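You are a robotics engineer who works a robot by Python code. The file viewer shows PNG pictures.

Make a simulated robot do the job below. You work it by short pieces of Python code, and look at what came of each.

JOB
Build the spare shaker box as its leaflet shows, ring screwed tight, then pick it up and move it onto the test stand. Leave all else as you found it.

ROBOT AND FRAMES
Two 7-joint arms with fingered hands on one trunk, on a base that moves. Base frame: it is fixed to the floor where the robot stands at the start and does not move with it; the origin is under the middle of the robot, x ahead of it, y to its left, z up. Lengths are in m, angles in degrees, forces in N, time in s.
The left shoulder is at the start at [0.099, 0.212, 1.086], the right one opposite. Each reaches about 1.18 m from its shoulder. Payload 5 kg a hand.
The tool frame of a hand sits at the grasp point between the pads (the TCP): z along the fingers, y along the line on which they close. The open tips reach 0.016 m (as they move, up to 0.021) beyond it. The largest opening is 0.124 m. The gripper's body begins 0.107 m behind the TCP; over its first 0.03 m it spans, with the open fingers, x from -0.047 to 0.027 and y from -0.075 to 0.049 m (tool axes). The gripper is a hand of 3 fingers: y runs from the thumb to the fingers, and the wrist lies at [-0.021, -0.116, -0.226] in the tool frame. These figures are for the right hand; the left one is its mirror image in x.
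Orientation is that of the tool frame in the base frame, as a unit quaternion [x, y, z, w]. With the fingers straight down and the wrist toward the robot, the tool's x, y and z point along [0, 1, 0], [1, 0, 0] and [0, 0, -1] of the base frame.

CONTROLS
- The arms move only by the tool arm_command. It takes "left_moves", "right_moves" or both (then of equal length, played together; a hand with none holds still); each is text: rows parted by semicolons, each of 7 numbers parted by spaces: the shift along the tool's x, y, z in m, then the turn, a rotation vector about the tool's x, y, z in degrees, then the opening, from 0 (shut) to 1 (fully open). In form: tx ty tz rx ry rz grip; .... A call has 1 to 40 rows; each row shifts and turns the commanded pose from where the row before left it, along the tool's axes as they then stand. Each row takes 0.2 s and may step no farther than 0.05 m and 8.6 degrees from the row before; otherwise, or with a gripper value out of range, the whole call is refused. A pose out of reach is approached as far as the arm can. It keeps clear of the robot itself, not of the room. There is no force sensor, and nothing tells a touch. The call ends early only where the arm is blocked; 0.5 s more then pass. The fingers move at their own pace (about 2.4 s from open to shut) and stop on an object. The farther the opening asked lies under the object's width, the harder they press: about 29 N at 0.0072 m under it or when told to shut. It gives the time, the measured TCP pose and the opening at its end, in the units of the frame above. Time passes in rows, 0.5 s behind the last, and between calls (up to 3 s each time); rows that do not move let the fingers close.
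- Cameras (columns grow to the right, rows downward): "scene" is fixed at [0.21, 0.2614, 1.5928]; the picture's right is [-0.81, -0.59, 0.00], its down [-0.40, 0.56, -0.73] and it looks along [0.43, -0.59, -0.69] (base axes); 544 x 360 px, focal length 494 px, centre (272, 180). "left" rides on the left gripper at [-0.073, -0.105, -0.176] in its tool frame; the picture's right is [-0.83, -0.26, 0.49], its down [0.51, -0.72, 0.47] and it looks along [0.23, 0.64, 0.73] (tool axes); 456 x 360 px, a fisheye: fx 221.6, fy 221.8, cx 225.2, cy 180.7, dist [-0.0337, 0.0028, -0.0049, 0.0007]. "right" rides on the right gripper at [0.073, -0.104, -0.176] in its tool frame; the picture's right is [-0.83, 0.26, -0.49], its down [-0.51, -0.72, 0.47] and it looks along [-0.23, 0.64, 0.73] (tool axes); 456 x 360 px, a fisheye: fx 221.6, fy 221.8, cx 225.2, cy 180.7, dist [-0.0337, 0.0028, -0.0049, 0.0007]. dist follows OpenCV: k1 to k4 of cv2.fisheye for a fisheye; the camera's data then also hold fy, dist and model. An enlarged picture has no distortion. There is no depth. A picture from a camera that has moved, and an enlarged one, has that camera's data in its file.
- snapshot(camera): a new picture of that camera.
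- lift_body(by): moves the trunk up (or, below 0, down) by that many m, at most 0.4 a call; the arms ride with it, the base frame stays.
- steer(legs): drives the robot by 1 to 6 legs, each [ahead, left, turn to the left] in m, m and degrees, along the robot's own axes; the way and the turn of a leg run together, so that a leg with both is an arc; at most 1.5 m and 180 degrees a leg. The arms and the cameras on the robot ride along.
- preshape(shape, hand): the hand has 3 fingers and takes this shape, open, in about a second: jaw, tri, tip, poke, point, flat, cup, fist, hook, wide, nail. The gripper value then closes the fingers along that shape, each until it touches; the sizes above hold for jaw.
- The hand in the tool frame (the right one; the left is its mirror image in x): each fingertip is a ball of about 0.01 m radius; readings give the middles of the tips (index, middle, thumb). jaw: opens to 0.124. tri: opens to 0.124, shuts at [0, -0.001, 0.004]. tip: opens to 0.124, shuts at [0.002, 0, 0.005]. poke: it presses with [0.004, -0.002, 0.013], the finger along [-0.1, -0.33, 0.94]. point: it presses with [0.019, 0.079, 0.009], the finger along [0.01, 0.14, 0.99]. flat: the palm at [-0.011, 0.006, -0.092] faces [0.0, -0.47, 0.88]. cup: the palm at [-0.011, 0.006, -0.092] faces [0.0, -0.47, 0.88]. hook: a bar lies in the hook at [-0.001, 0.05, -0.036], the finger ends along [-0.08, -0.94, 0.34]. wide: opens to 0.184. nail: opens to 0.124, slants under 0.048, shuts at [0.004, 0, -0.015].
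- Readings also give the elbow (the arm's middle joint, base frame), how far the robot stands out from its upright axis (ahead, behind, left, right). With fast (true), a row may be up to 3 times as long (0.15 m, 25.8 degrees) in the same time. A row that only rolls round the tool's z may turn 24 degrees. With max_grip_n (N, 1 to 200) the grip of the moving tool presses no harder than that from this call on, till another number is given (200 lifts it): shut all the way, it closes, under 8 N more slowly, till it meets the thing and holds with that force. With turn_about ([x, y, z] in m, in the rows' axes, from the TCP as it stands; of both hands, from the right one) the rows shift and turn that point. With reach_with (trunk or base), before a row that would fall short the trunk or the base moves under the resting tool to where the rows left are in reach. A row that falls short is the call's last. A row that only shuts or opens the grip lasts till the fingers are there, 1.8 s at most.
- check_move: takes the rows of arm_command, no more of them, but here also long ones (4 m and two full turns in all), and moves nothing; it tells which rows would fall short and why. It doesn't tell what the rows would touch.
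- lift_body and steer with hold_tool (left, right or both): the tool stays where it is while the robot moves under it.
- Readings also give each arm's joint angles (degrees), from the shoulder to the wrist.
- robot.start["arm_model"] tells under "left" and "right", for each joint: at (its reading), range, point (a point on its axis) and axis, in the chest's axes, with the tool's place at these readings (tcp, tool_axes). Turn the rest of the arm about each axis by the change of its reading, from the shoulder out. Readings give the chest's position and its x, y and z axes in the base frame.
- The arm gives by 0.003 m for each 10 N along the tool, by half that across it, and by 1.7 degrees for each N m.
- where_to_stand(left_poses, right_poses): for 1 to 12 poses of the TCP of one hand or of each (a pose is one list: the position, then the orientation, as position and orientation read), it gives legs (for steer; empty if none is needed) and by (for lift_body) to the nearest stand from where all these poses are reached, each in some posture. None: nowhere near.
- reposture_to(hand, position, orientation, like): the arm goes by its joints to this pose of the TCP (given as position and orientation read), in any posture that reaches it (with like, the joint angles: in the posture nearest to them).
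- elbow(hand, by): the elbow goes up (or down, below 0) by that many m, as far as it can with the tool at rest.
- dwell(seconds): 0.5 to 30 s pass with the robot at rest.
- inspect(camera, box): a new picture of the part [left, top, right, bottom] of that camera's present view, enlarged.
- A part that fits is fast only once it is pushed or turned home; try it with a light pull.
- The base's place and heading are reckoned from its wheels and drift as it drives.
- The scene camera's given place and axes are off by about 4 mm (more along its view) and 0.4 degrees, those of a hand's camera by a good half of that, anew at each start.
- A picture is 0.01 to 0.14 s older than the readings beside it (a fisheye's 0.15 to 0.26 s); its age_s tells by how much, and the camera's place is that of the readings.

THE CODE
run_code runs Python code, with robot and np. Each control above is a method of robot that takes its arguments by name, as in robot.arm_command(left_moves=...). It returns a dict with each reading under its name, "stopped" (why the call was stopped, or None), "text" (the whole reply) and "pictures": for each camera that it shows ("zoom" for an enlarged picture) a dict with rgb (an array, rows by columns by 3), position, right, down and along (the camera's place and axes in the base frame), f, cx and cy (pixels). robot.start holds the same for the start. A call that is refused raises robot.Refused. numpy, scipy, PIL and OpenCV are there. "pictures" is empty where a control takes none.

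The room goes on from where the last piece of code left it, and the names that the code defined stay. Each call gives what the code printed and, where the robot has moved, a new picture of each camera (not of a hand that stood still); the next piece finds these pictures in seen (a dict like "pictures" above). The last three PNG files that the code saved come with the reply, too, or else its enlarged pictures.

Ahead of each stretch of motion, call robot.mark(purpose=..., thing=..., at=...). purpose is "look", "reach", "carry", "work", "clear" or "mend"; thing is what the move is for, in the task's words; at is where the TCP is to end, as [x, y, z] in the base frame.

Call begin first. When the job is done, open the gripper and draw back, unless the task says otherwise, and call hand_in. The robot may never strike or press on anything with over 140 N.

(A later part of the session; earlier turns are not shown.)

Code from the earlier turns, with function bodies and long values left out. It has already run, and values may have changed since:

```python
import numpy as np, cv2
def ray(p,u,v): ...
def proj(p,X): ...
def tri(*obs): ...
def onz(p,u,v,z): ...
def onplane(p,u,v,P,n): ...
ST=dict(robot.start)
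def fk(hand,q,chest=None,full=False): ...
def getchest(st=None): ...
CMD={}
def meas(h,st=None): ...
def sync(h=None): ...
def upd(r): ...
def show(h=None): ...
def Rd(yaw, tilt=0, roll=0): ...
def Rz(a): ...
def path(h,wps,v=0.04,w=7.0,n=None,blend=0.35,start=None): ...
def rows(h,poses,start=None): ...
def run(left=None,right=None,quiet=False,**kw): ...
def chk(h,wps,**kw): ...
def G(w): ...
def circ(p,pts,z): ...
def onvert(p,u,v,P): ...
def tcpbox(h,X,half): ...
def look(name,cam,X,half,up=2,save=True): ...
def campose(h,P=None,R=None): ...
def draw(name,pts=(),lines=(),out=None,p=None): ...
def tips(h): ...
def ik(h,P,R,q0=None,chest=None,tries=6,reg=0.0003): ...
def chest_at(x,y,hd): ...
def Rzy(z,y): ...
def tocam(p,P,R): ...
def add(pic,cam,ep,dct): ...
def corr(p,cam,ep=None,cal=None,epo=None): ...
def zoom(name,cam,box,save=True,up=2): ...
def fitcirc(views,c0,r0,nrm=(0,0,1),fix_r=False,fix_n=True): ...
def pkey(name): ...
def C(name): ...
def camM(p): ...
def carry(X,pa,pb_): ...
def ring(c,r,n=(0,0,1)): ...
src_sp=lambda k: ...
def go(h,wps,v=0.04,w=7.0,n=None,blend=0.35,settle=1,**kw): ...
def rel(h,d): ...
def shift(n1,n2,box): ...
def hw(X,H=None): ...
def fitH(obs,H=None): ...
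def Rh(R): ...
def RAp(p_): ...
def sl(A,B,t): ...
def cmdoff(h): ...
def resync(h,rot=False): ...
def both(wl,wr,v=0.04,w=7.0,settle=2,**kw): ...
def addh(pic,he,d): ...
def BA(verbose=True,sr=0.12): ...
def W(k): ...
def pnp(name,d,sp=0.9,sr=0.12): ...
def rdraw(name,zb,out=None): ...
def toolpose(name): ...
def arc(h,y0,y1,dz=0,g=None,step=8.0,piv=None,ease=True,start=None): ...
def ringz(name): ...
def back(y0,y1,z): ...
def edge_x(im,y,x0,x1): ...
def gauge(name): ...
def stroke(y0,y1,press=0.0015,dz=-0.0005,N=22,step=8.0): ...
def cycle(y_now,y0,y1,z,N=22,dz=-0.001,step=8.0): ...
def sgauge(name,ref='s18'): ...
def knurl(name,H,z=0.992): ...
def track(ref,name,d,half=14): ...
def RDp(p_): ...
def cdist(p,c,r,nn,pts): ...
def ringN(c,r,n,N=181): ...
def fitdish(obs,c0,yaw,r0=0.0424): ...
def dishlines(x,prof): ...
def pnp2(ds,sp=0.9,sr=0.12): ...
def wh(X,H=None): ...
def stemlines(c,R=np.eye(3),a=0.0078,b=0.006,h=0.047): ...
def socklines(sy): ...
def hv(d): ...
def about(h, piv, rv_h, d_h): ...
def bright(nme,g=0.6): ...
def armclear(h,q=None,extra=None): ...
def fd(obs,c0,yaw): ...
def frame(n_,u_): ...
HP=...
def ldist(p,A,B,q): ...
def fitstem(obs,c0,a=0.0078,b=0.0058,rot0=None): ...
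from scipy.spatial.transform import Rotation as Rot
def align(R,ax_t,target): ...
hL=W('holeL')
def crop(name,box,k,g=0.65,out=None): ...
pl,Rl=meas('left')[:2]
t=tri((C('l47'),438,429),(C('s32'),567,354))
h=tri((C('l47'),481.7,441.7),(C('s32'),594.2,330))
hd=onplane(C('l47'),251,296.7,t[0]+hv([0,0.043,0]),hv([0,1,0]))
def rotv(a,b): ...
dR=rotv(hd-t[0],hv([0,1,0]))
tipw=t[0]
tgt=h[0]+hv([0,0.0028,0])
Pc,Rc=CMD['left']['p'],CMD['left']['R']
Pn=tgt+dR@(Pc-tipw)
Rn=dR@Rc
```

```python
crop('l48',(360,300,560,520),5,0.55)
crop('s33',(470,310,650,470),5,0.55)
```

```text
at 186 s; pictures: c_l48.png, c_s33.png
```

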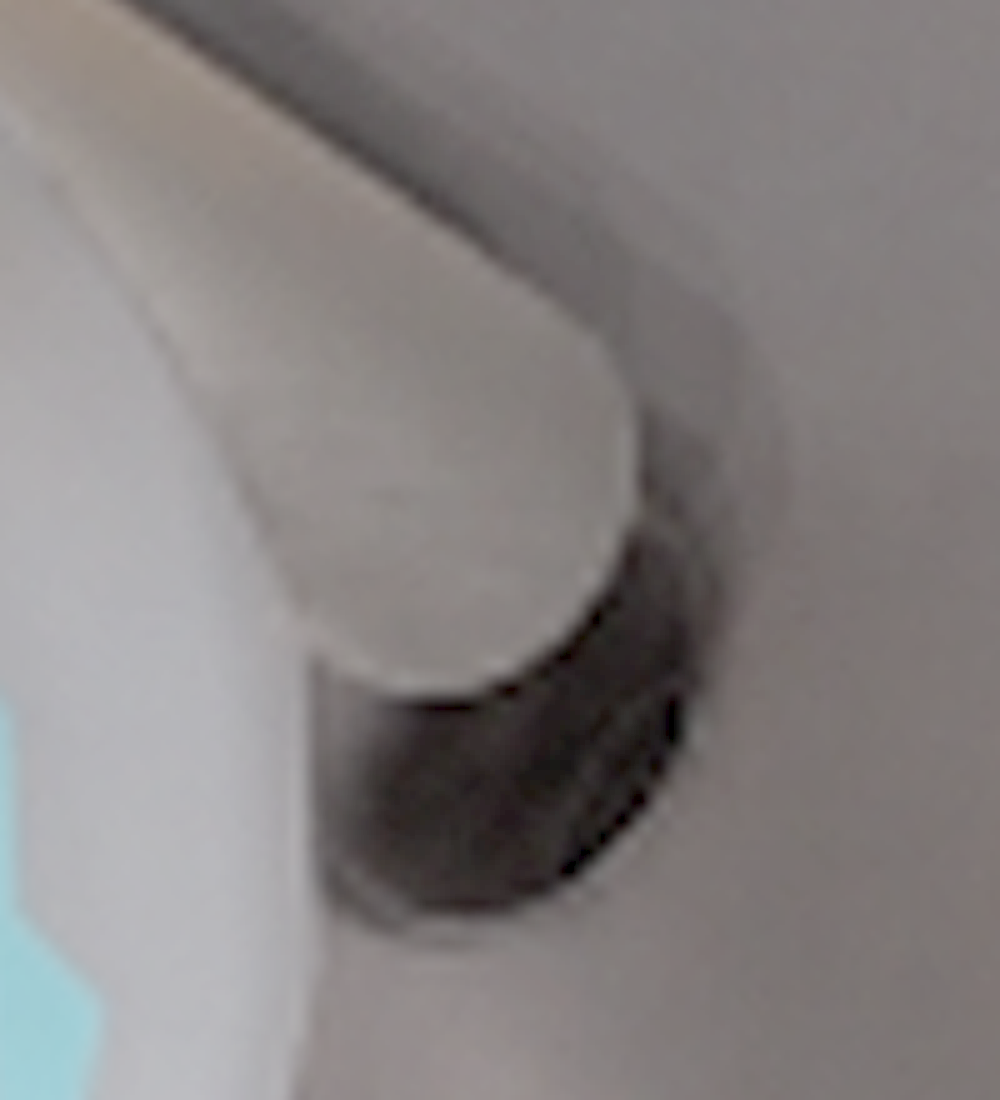

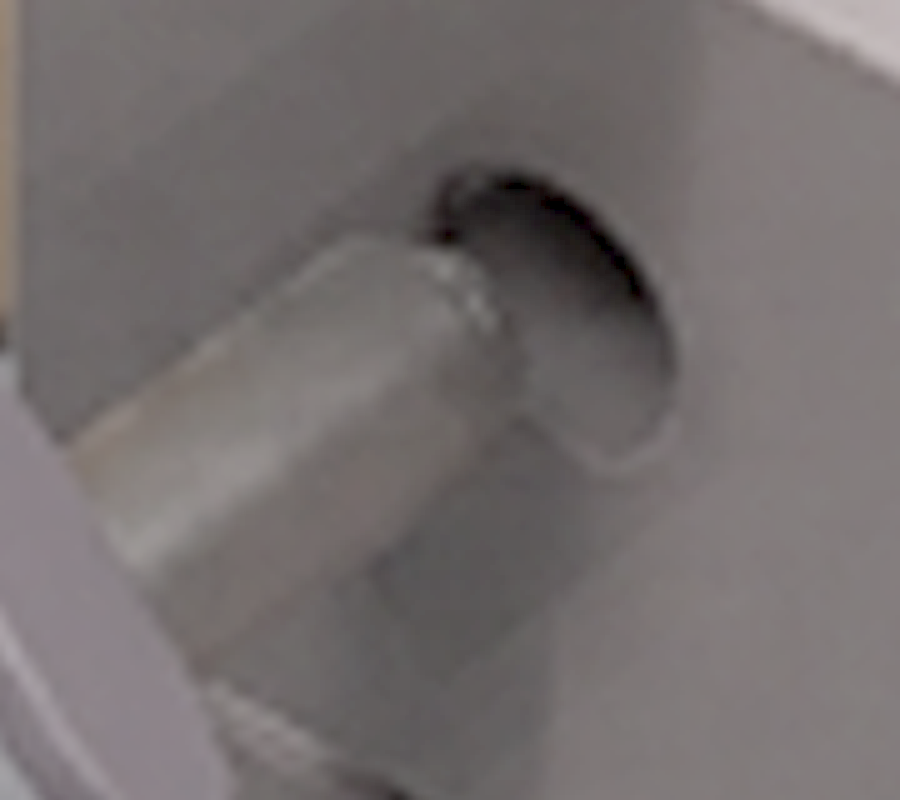

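```python
from scipy.optimize import least_squares
def cc(pts,box,k): return [(box[0]+(u+0.5)/k-0.5,box[1]+(v+0.5)/k-0.5) for u,v in pts]
def fitc(obs,c0,nrm,r0,fixr=False):
    nrm=np.array(nrm,float)
    def f(x):
        c=c0+x[:3]/1000; r=r0 if fixr else r0+x[3]/1000; out=[]
        for n,pts in obs.items():
            for u,v in pts:
                X=onplane(C(n),u,v,c,nrm); out.append((np.linalg.norm(X-c)-r)*1000)
        out.append(x[3]*0.3)
        return out
    s=least_squares(f,np.zeros(4)); return c0+s.x[:3]/1000,r0+s.x[3]/1000,np.round(s.fun,2)
pnp2({'l48':{'L++':(701,345),'L-+':(438,719),'Lseam3':(499,753),'L--':(624,828)},'s33':{'L++':(474,231),'L-+':(694,348),'L--':(877,211),'Lseam3':(748,307),'Lbot':(687,703)}})
bl=(360,300);bs=(470,310)
ho=fitc({'l48':cc([(700,640),(680,730),(570,875),(460,915),(370,900)],bl,5),'s33':cc([(435,215),(470,168),(540,180),(620,250),(675,370),(665,440),(615,468),(560,440)],bs,5)},hL,hv([0,1,0]),0.0033)
pe=fitc({'l48':cc([(635,470),(600,365),(600,590),(530,660),(440,695),(350,675)],bl,5),'s33':cc([(350,235),(430,245),(490,310),(525,380),(515,420)],bs,5)},hL+hv([0,0.004,0]),hv([0,1,0]),0.003)
print(wh(ho[0]),ho[1:]);print(wh(pe[0]),pe[1:]); print((wh(pe[0])-wh(ho[0]))*1000)
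```

```text
['l48', 's33'] [-2.31 -1.16 -1.77 -0.05  0.12  0.07] [ 0.8 -0.9 -1.4  0.1 -2.7 -1.2  4.3  2.5 -0.1 -0.8  1.1 -0.1  0.   0.9 -2.   0.8  0.7 -0.8]
[0.0742 0.0597 0.9751] (np.float64(0.003615929712799002), array([ 0.08,  0.04,  0.04,  0.01, -0.03, -0.09,  0.11, -0.02, -0.18, -0.05,  0.13,  0.2 , -0.22,  0.09]))
[0.076  0.062  0.9747] (np.float64(0.0028772948808220233), array([ 0.03, -0.02,  0.02, -0.03,  0.  ,  0.01, -0.01,  0.02, -0.1 ,  0.15, -0.08, -0.04]))
[ 1.798   2.2799 -0.3818]
at 186 s; pictures: none, as the robot has not moved
```

```python
look('l49','left',hL+hv([0,0.004,0]),22,save=False)
look('s34','scene',hL+hv([0,0.004,0.005]),20,save=False)
print(shift('s33','s34',(200,380,520,620)))
print(shift('l48','l49',(560,330,860,830)))
show('left')
crop('l49',(360,300,560,520),5,0.55)
crop('s34',(470,310,650,470),5,0.55)
r=robot.snapshot(camera='left'); print(r['text'][:600])
```

```text
(array([-0.,  0.]), 0.999)
(array([-0., -0.]), 1.0)
left p [ 0.6521 -0.3267  0.977 ] err mm [1.6115 3.2399 0.5502] rot err [ 0.18 -0.01 -0.35] gap 0.0049 q [66.8, 71.3, -86.9, 110.1, 125.3, -23.2, 75.1] elbow [0.2975, 0.1802, 1.2665]
taken
at 186 s; pictures: c_l49.png, c_s34.png
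```

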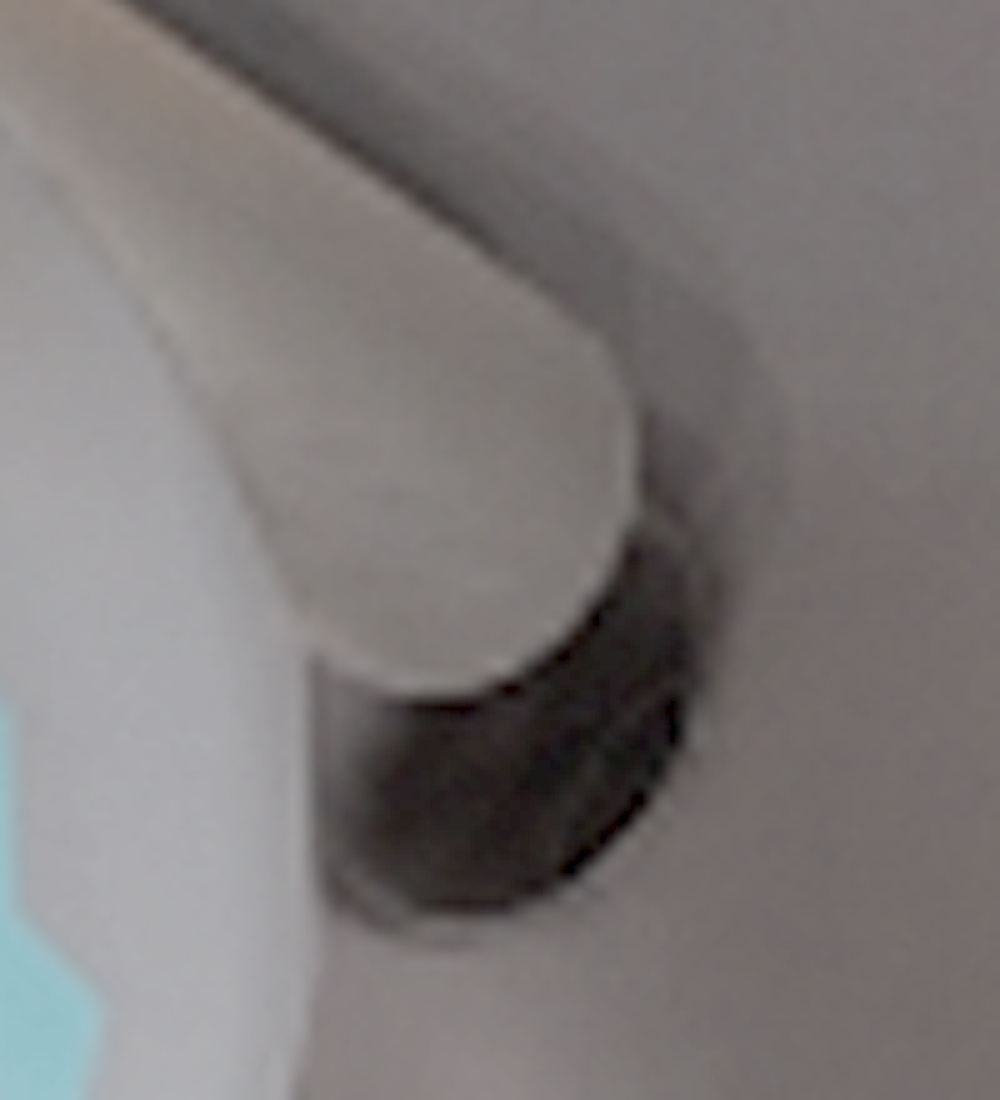

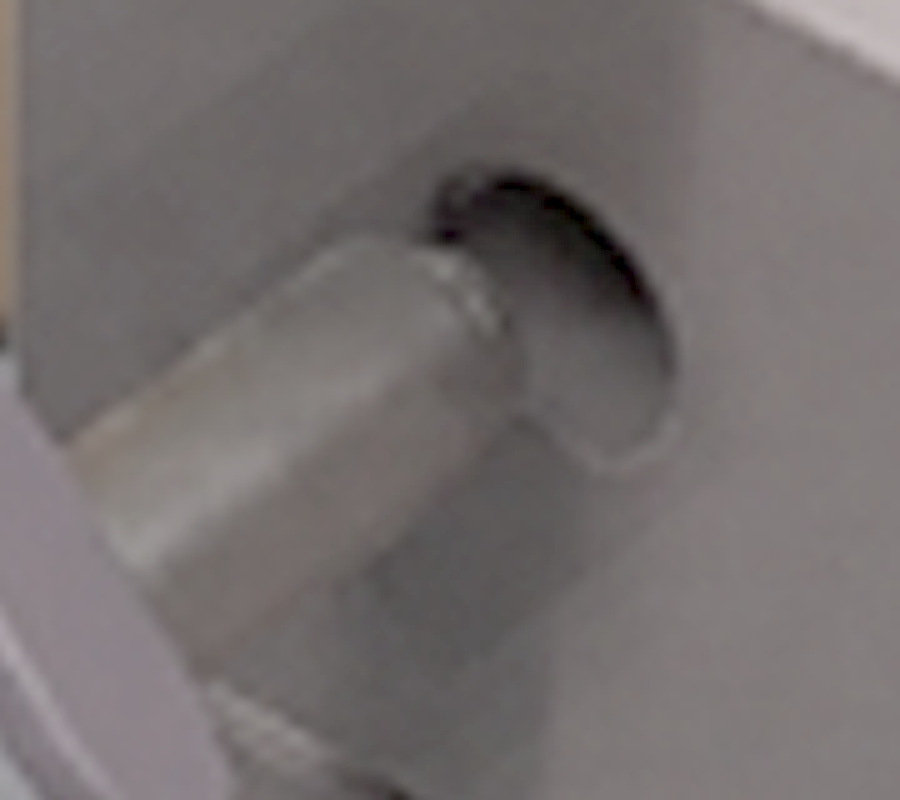

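```python
r=go('left',[(CMD['left']['p']+hv([-0.0018,-0.0008,0.0004]),None,None)],v=0.005,settle=2)
look('l50','left',hL+hv([0,0.004,0]),22,save=False)
look('s35','scene',hL+hv([0,0.004,0.005]),20,save=False)
crop('l50',(360,300,560,520),5,0.55)
crop('s35',(470,310,650,470),5,0.55)
```

```text
left p [ 0.6507 -0.3291  0.9785] err mm [2.0779 1.4696 1.6502] rot err [ 0.18 -0.01 -0.35] gap 0.0049 q [66.9, 71.3, -87.1, 110.3, 125.0, -23.0, 75.5] elbow [0.2975, 0.1802, 1.2665]
at 187 s; pictures: scene, c_l50.png, c_s35.png
```

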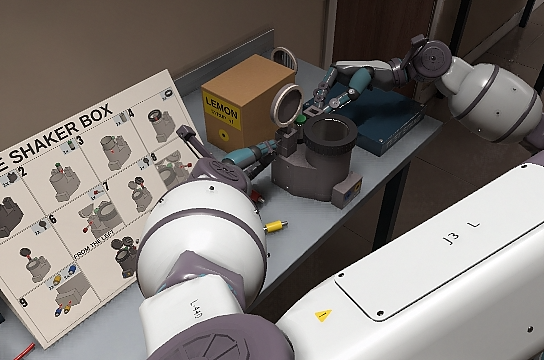

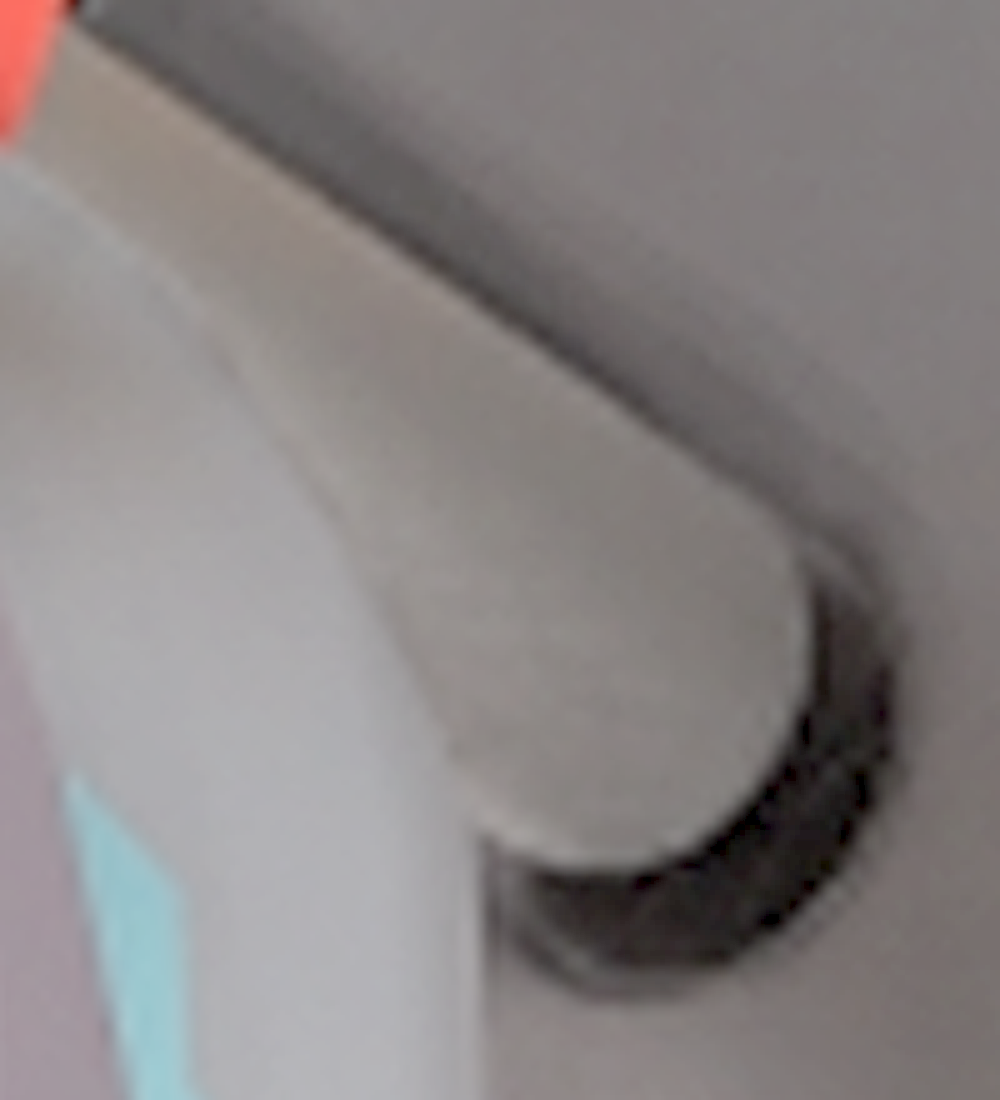

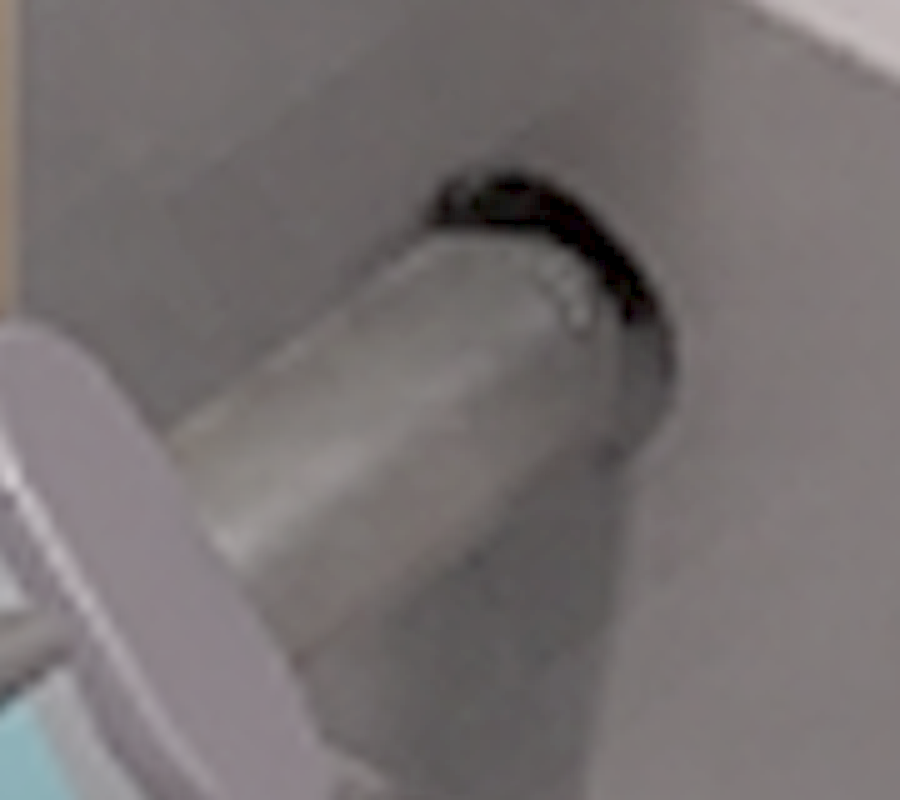

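```python
robot.mark(purpose='work',thing='first red pin',at=(CMD['left']['p']+hv([0,-0.028,0])).tolist())
r=go('left',[(CMD['left']['p']+hv([0,-0.015,0]),None,None)],v=0.003,settle=2)
print(ST['left_fingertips']); show('right')
look('l51','left',hL+hv([0,0.004,0]),36)
look('s36','scene',hL+hv([0,0.004,0.005]),20)
print(shift('s35','s36',(650,150,900,700)))
```

```text
left p [ 0.6477 -0.3442  0.9785] err mm [0.4679 1.3051 1.6502] rot err [ 0.18 -0.01 -0.35] gap 0.006 q [68.0, 70.3, -88.4, 111.2, 122.0, -21.6, 78.9] elbow [0.3082, 0.1747, 1.2638]
[[-0.0126, 0.0113, 0.0045], [0.0126, 0.0102, 0.005], [0.0002, -0.0135, 0.0036]]
right p [ 0.6364 -0.5107  0.9723] err mm [-0.1047 -1.7809 -0.3055] rot err [-0.   -0.24 -0.01] gap 0.0 q [11.5, 14.0, -10.1, 114.6, 59.1, -52.6, 33.9] elbow [0.0828, -0.7749, 0.9021]
(array([0.24, 0.03]), 0.988)
at 189 s; pictures: scene, left, l51.png, s36.png
```

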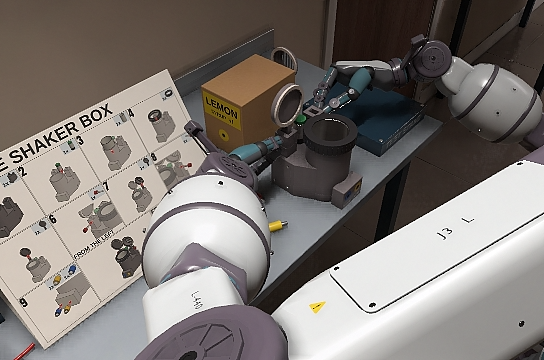

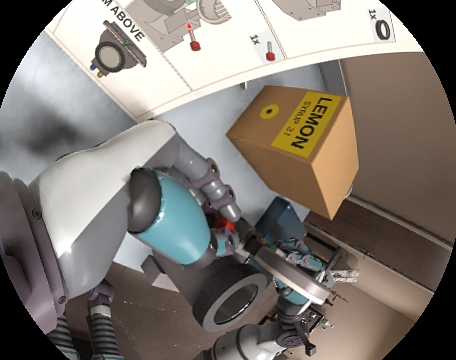

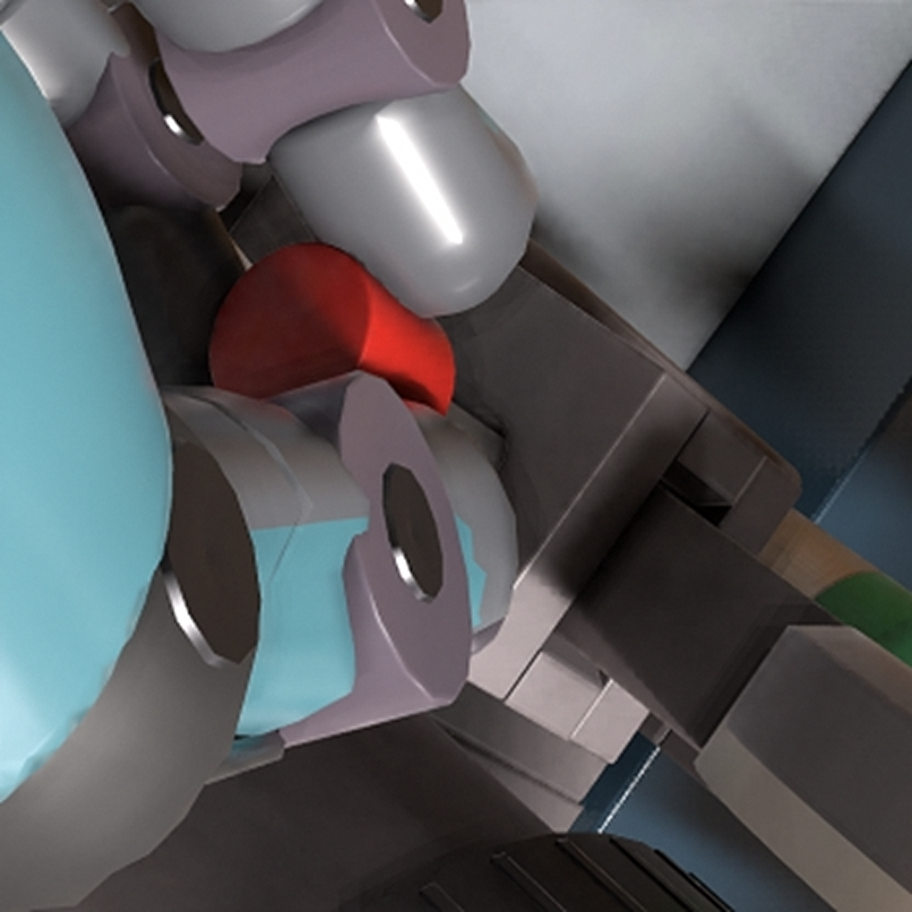

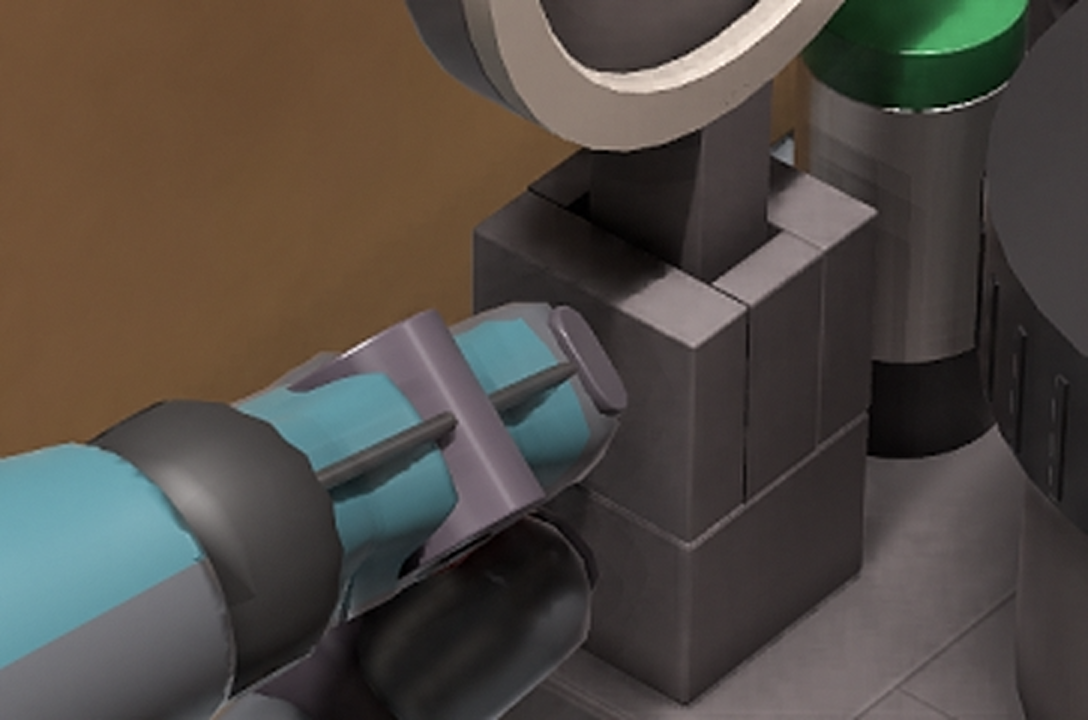

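```python
print([np.round(wh(x),4) for x in tips('left')])
r=go('left',[(CMD['left']['p']+hv([0,-0.0115,0]),None,None)],v=0.003,settle=2)
print(ST['left_fingertips']); show('right'); print([np.round(wh(x),4) for x in tips('left')])
look('l52','left',hL+hv([0,0.004,0]),36)
look('s37','scene',hL+hv([0,0.004,0.005]),20)
print(shift('s35','s37',(700,150,900,700)))
```

```text
[array([0.0887, 0.0832, 0.9748]), array([0.0663, 0.0827, 0.9631]), array([0.0652, 0.0828, 0.9899])]
left p [ 0.6472 -0.3561  0.9783] err mm [1.0336 0.8556 1.4502] rot err [ 0.18 -0.01 -0.35] gap 0.0057 q [70.9, 69.4, -91.8, 111.6, 120.9, -20.0, 80.8] elbow [0.3177, 0.1688, 1.2659]
[[-0.0125, 0.0123, 0.0051], [0.0126, 0.0102, 0.005], [0.0002, -0.0135, 0.0036]]
right p [ 0.6365 -0.5107  0.9722] err mm [-0.0047 -1.7809 -0.4055] rot err [-0.   -0.24 -0.01] gap 0.0 q [11.5, 14.0, -10.1, 114.6, 59.2, -52.6, 33.9] elbow [0.0828, -0.7749, 0.9021]
[array([0.0897, 0.0708, 0.9737]), array([0.0669, 0.0708, 0.9629]), array([0.0658, 0.0709, 0.9897])]
(array([ 0.03, -0.01]), 0.996)
at 190 s; pictures: scene, left, l52.png, s37.png
```

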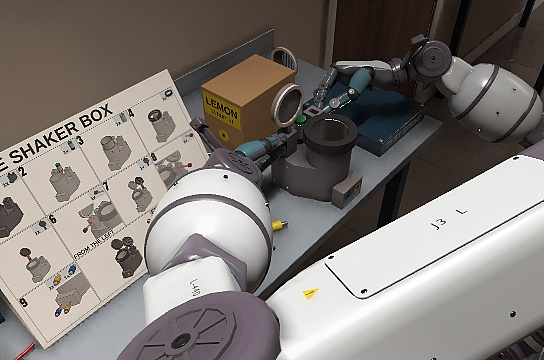

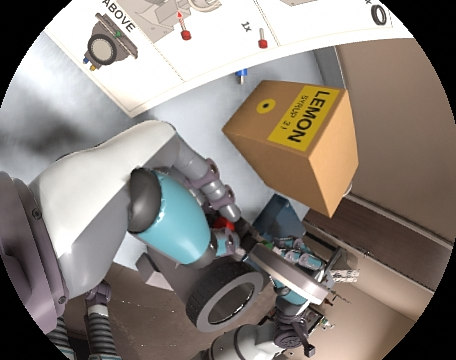

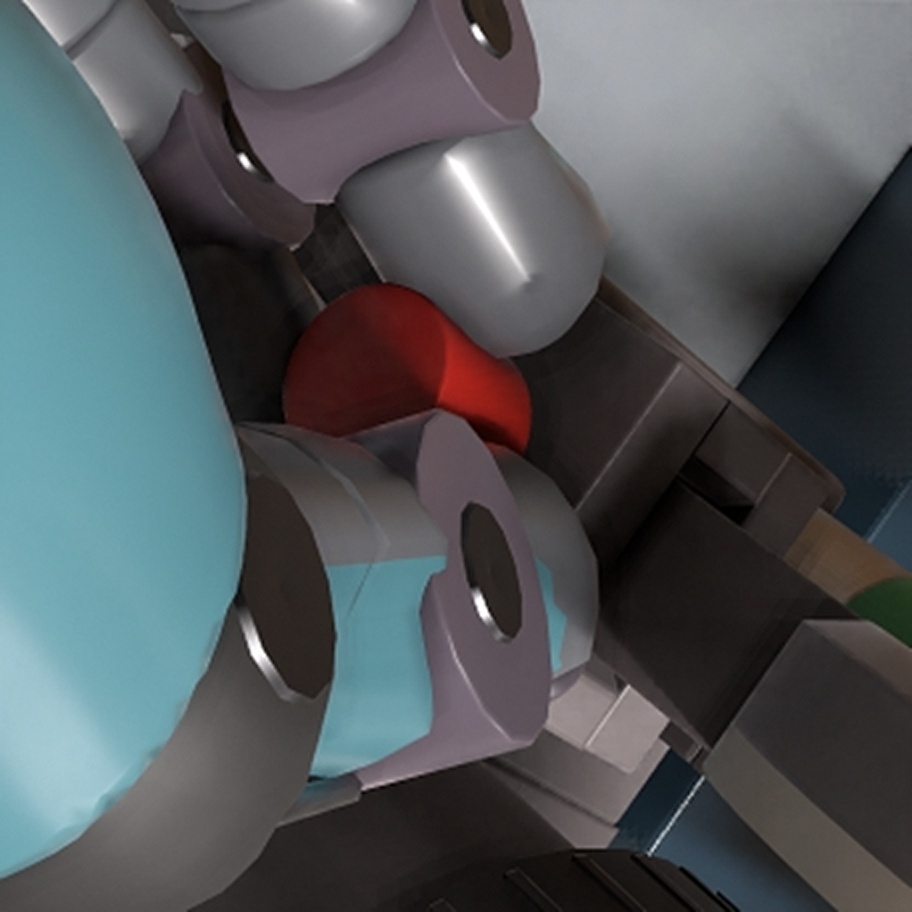

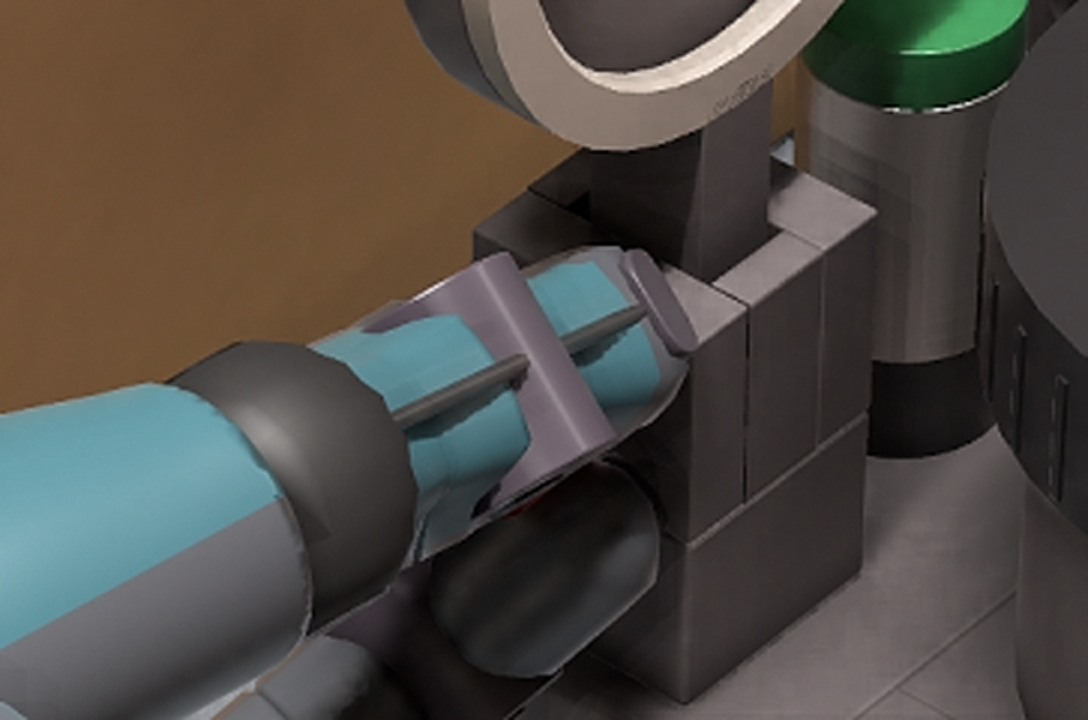

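```python
robot.mark(purpose='work',thing='first red pin',at=(CMD['left']['p']+hv([0,0.007,0])).tolist())
P,R=CMD['left']['p'].copy(),CMD['left']['R'].copy()
r=run(left=[(P,R,0.125)])
print(ST['left_fingertips'])
r=both([(P+hv([0,0.020,0]),None,None)],[(CMD['right']['p']+hv([-0.004,0.002,0]),None,None)],v=0.008,settle=0)
P2=CMD['left']['p'].copy()
r=run(left=[(P2,R,0.0)],max_grip_n=30)
print(ST['left_fingertips'],[np.round(wh(x),4) for x in tips('left')],[np.round(wh(x),4) for x in tips('right')])
look('l53','left',hL+hv([0,0.004,0]),36)
look('s38','scene',hL+hv([0,0.004,0.005]),20)
look('r33','right',W('holeR'),40)
```

```text
left p [ 0.6471 -0.3562  0.9783] err mm [0.9336 0.7556 1.4502] rot err [ 0.18 -0.01 -0.35] gap 0.0152 q [70.9, 69.4, -91.8, 111.7, 120.9, -20.0, 80.8] elbow [0.3177, 0.1688, 1.2659]
[[-0.0125, 0.0174, 0.0045], [0.0128, 0.0171, 0.0052], [-0.0002, -0.0176, 0.0047]]
left p [ 0.6488 -0.3375  0.9782] err mm [ 0.7802 -0.4583  1.3502] rot err [ 0.18 -0.01 -0.35] gap 0.0156 q [68.6, 70.8, -89.2, 110.7, 124.4, -22.0, 76.5] elbow [0.3057, 0.1756, 1.2654]
right p [ 0.6334 -0.5076  0.9721] err mm [ 0.6927 -1.0429 -0.5055] rot err [ 0.11 -0.27 -0.12] gap 0.0 q [11.2, 13.8, -10.3, 115.1, 58.6, -52.5, 34.2] elbow [0.0812, -0.7764, 0.8986]
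left p [ 0.6488 -0.3377  0.9784] err mm [ 0.7802 -0.6583  1.5502] rot err [ 0.18 -0.01 -0.35] gap 0.0 q [68.6, 70.8, -89.2, 110.8, 124.4, -22.0, 76.5] elbow [0.3057, 0.1756, 1.2654]
[[-0.0122, 0.005, 0.0041], [0.0148, -0.0003, 0.0019], [-0.0006, -0.0028, 0.0027]] [array([0.0856, 0.0898, 0.98  ]), array([0.0596, 0.0918, 0.9712]), array([0.0717, 0.0908, 0.981 ])] [array([ 0.0792, -0.0699,  0.977 ]), array([ 0.0757, -0.08  ,  0.9577]), array([ 0.0677, -0.0749,  0.9709])]
at 195 s; pictures: scene, right, left, l53.png, s38.png, r33.png
```

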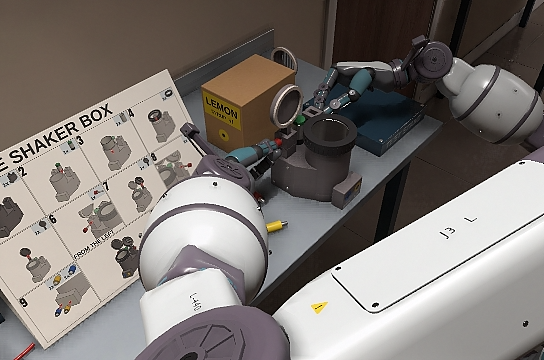

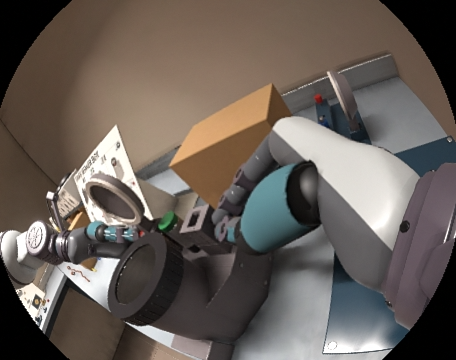

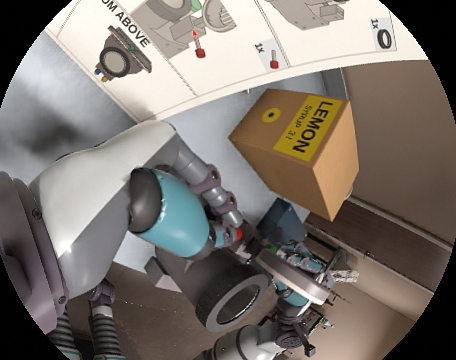

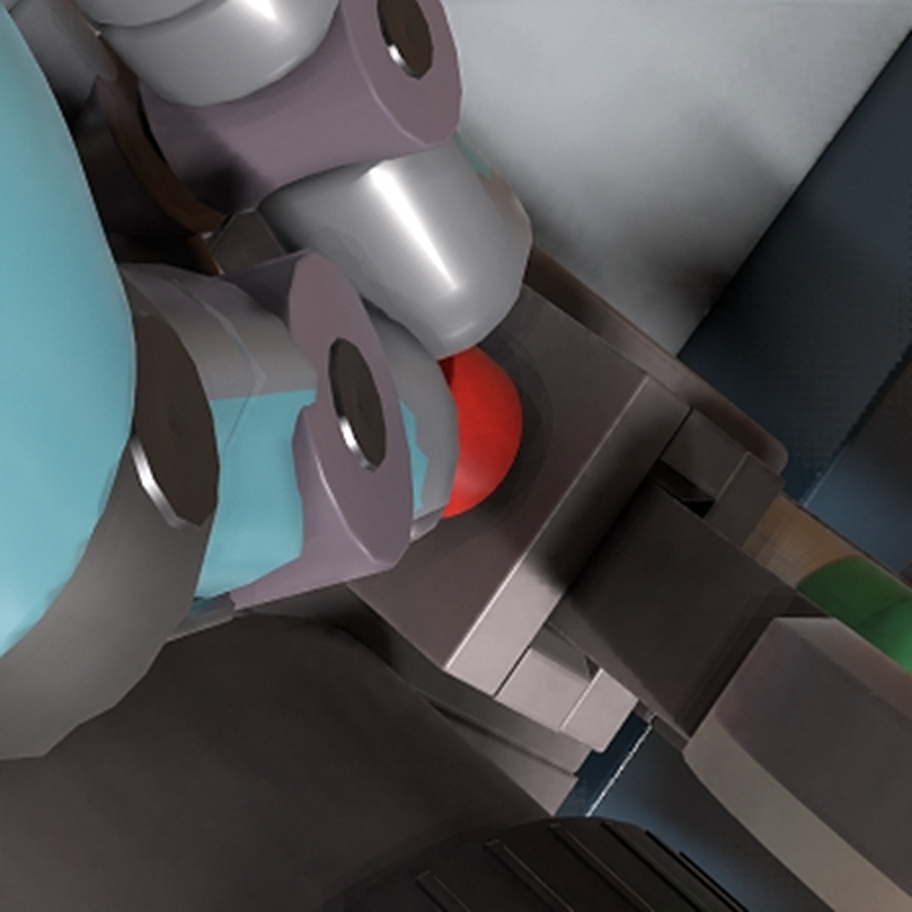

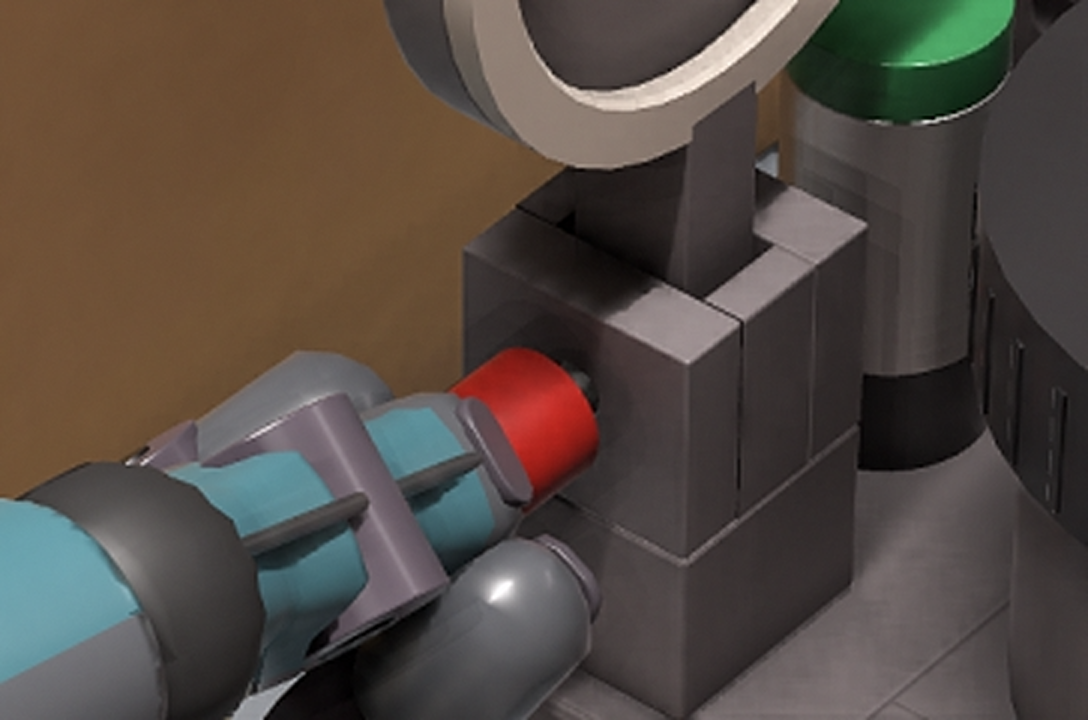

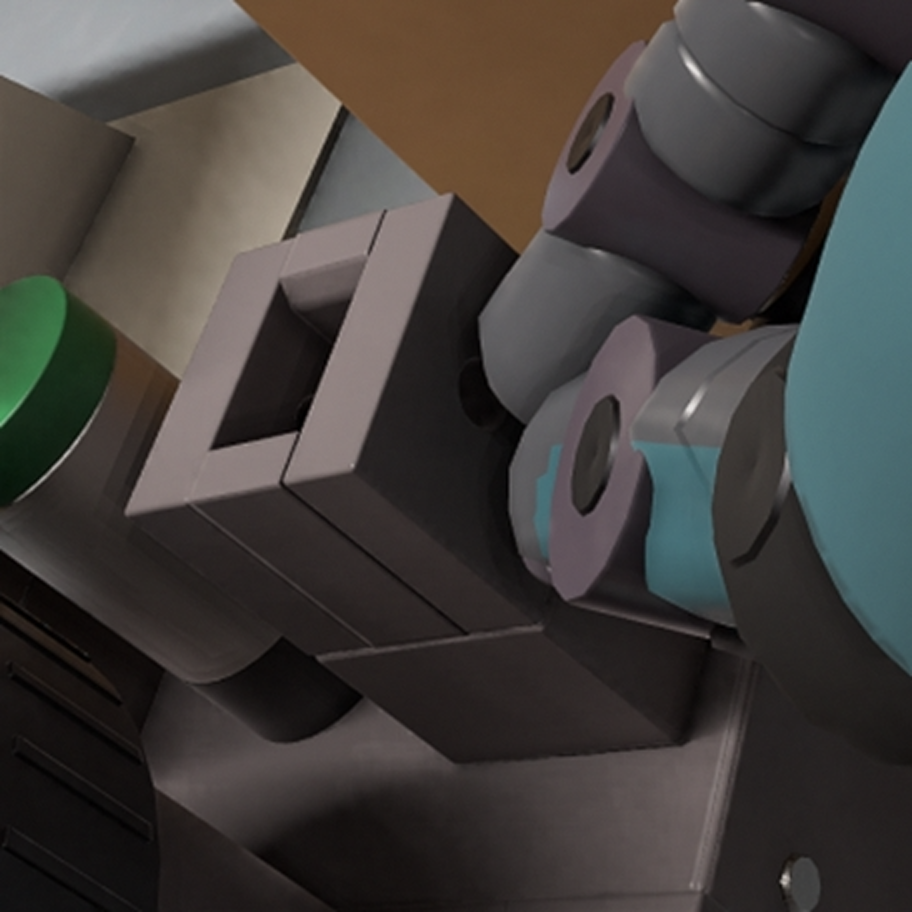

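```python
PL,PR=CMD['left']['p'].copy(),CMD['right']['p'].copy()
RL_,RR_=CMD['left']['R'].copy(),CMD['right']['R'].copy()
L=[(PL+hv(d),RL_,0.0) for d in [(0,-0.002,-0.003),(0,-0.004,-0.0035),(0,-0.006,-0.0035),(0,-0.008,-0.0035),(0,-0.010,-0.0035),(0,-0.012,-0.0035),(0,-0.012,-0.0035),(0,-0.012,-0.0035)]]
Rr=[(PR+hv((0,d,0)),RR_,0.0) for d in [0,0,0.0005,0.002,0.0035,0.005,0.005,0.005]]
r=run(left=L,right=Rr)
print(ST['left_fingertips'],[np.round(wh(x),4) for x in tips('left')],[np.round(wh(x),4) for x in tips('right')])
look('l54','left',hL+hv([0,0.004,0]),36)
look('s39','scene',hL+hv([0,0.004,0.005]),20)
```

```text
left p [ 0.6489 -0.3422  0.9751] err mm [1.9923 6.79   1.7502] rot err [-0.07 -0.17 -0.08] gap 0.0 q [68.5, 70.2, -89.5, 110.7, 123.5, -21.1, 77.3] elbow [0.3111, 0.1757, 1.2619]
right p [ 0.6333 -0.5077  0.9731] err mm [ 0.1294 -6.1214  0.4945] rot err [ 0.11 -0.31 -0.34] gap 0.0 q [11.1, 13.6, -10.2, 115.1, 58.3, -52.4, 34.4] elbow [0.0798, -0.7741, 0.8996]
[[-0.0137, 0.0073, 0.0047], [0.0153, -0.003, -0.0003], [0.0, 0.0036, -0.0003]] [array([0.0886, 0.085 , 0.9755]), array([0.0583, 0.0893, 0.97  ]), array([0.0748, 0.0897, 0.972 ])] [array([ 0.0789, -0.0704,  0.9781]), array([ 0.0759, -0.0801,  0.9586]), array([ 0.068 , -0.076 ,  0.9709])]
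at 197 s; pictures: scene, left, l54.png, s39.png
```

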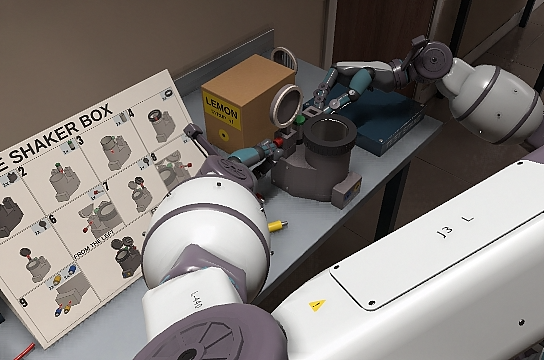

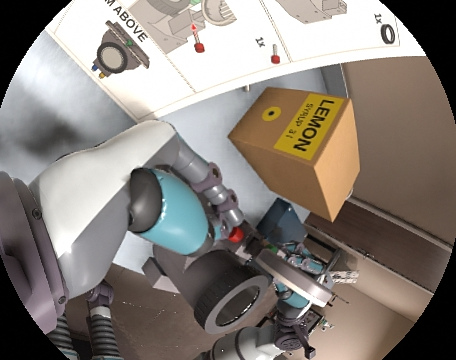

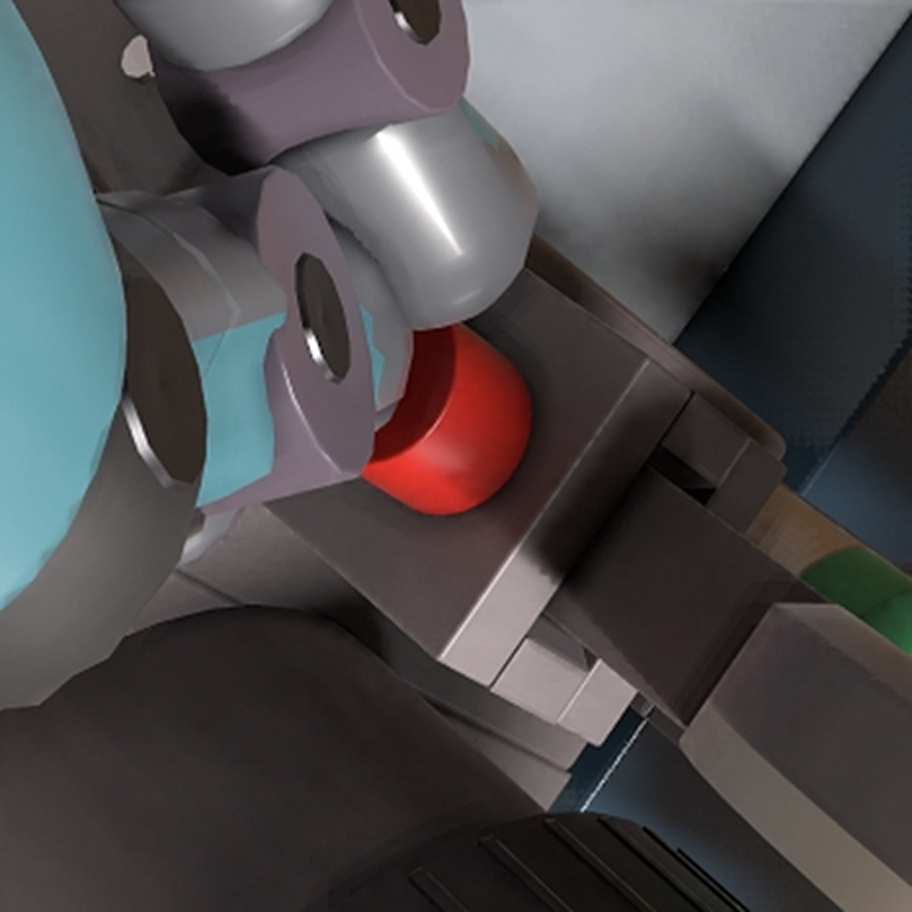

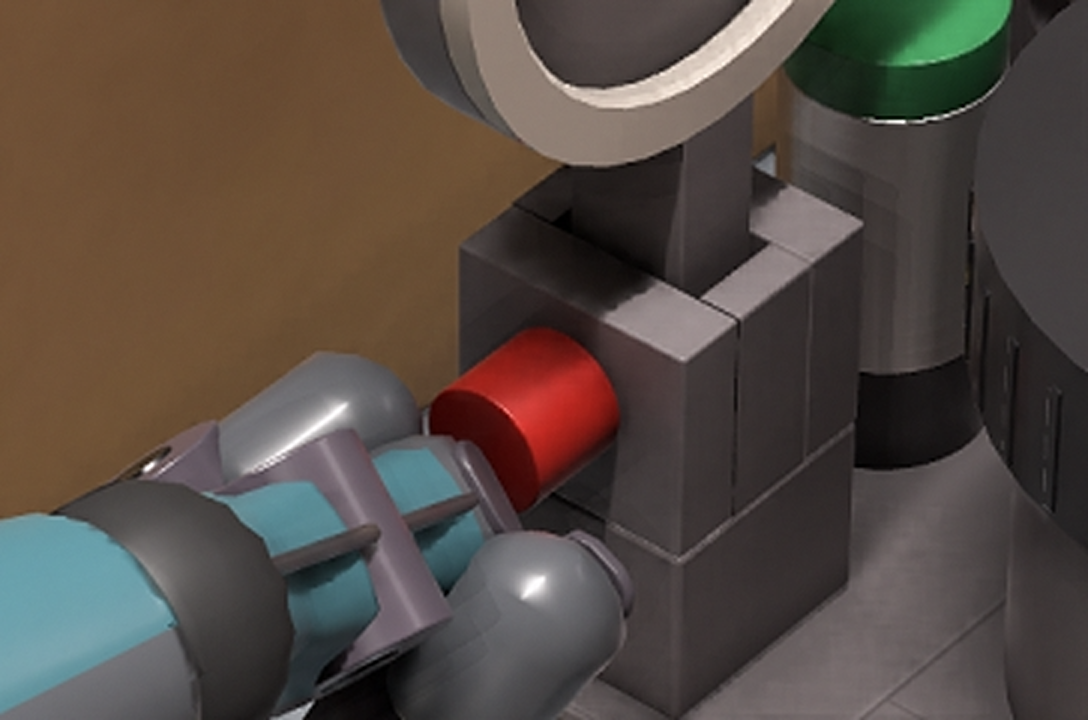

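```python
o=fitH([(C('s39'),{'L++':(460,248),'L-+':(682,362),'L--':(863,222),'Lseam3':(737,320),'Lbot':(676,717)})]); print(o)
```

```text
(array([ 0.5683, -0.4225, -4.0979]), array([-1.1, -1.8,  2.4, -0.2, -0.1,  0.9, -2.7,  0.9,  1.5,  0.2]))
at 197 s; pictures: none, as the robot has not moved
```

```python
crop('s39',(410,290,690,540),4,0.6); crop('l54',(340,300,580,540),4,0.6); print(HP)
```

```text
[ 0.568  -0.4243 -5.3172]
at 197 s; pictures: c_s39.png, c_l54.png
```

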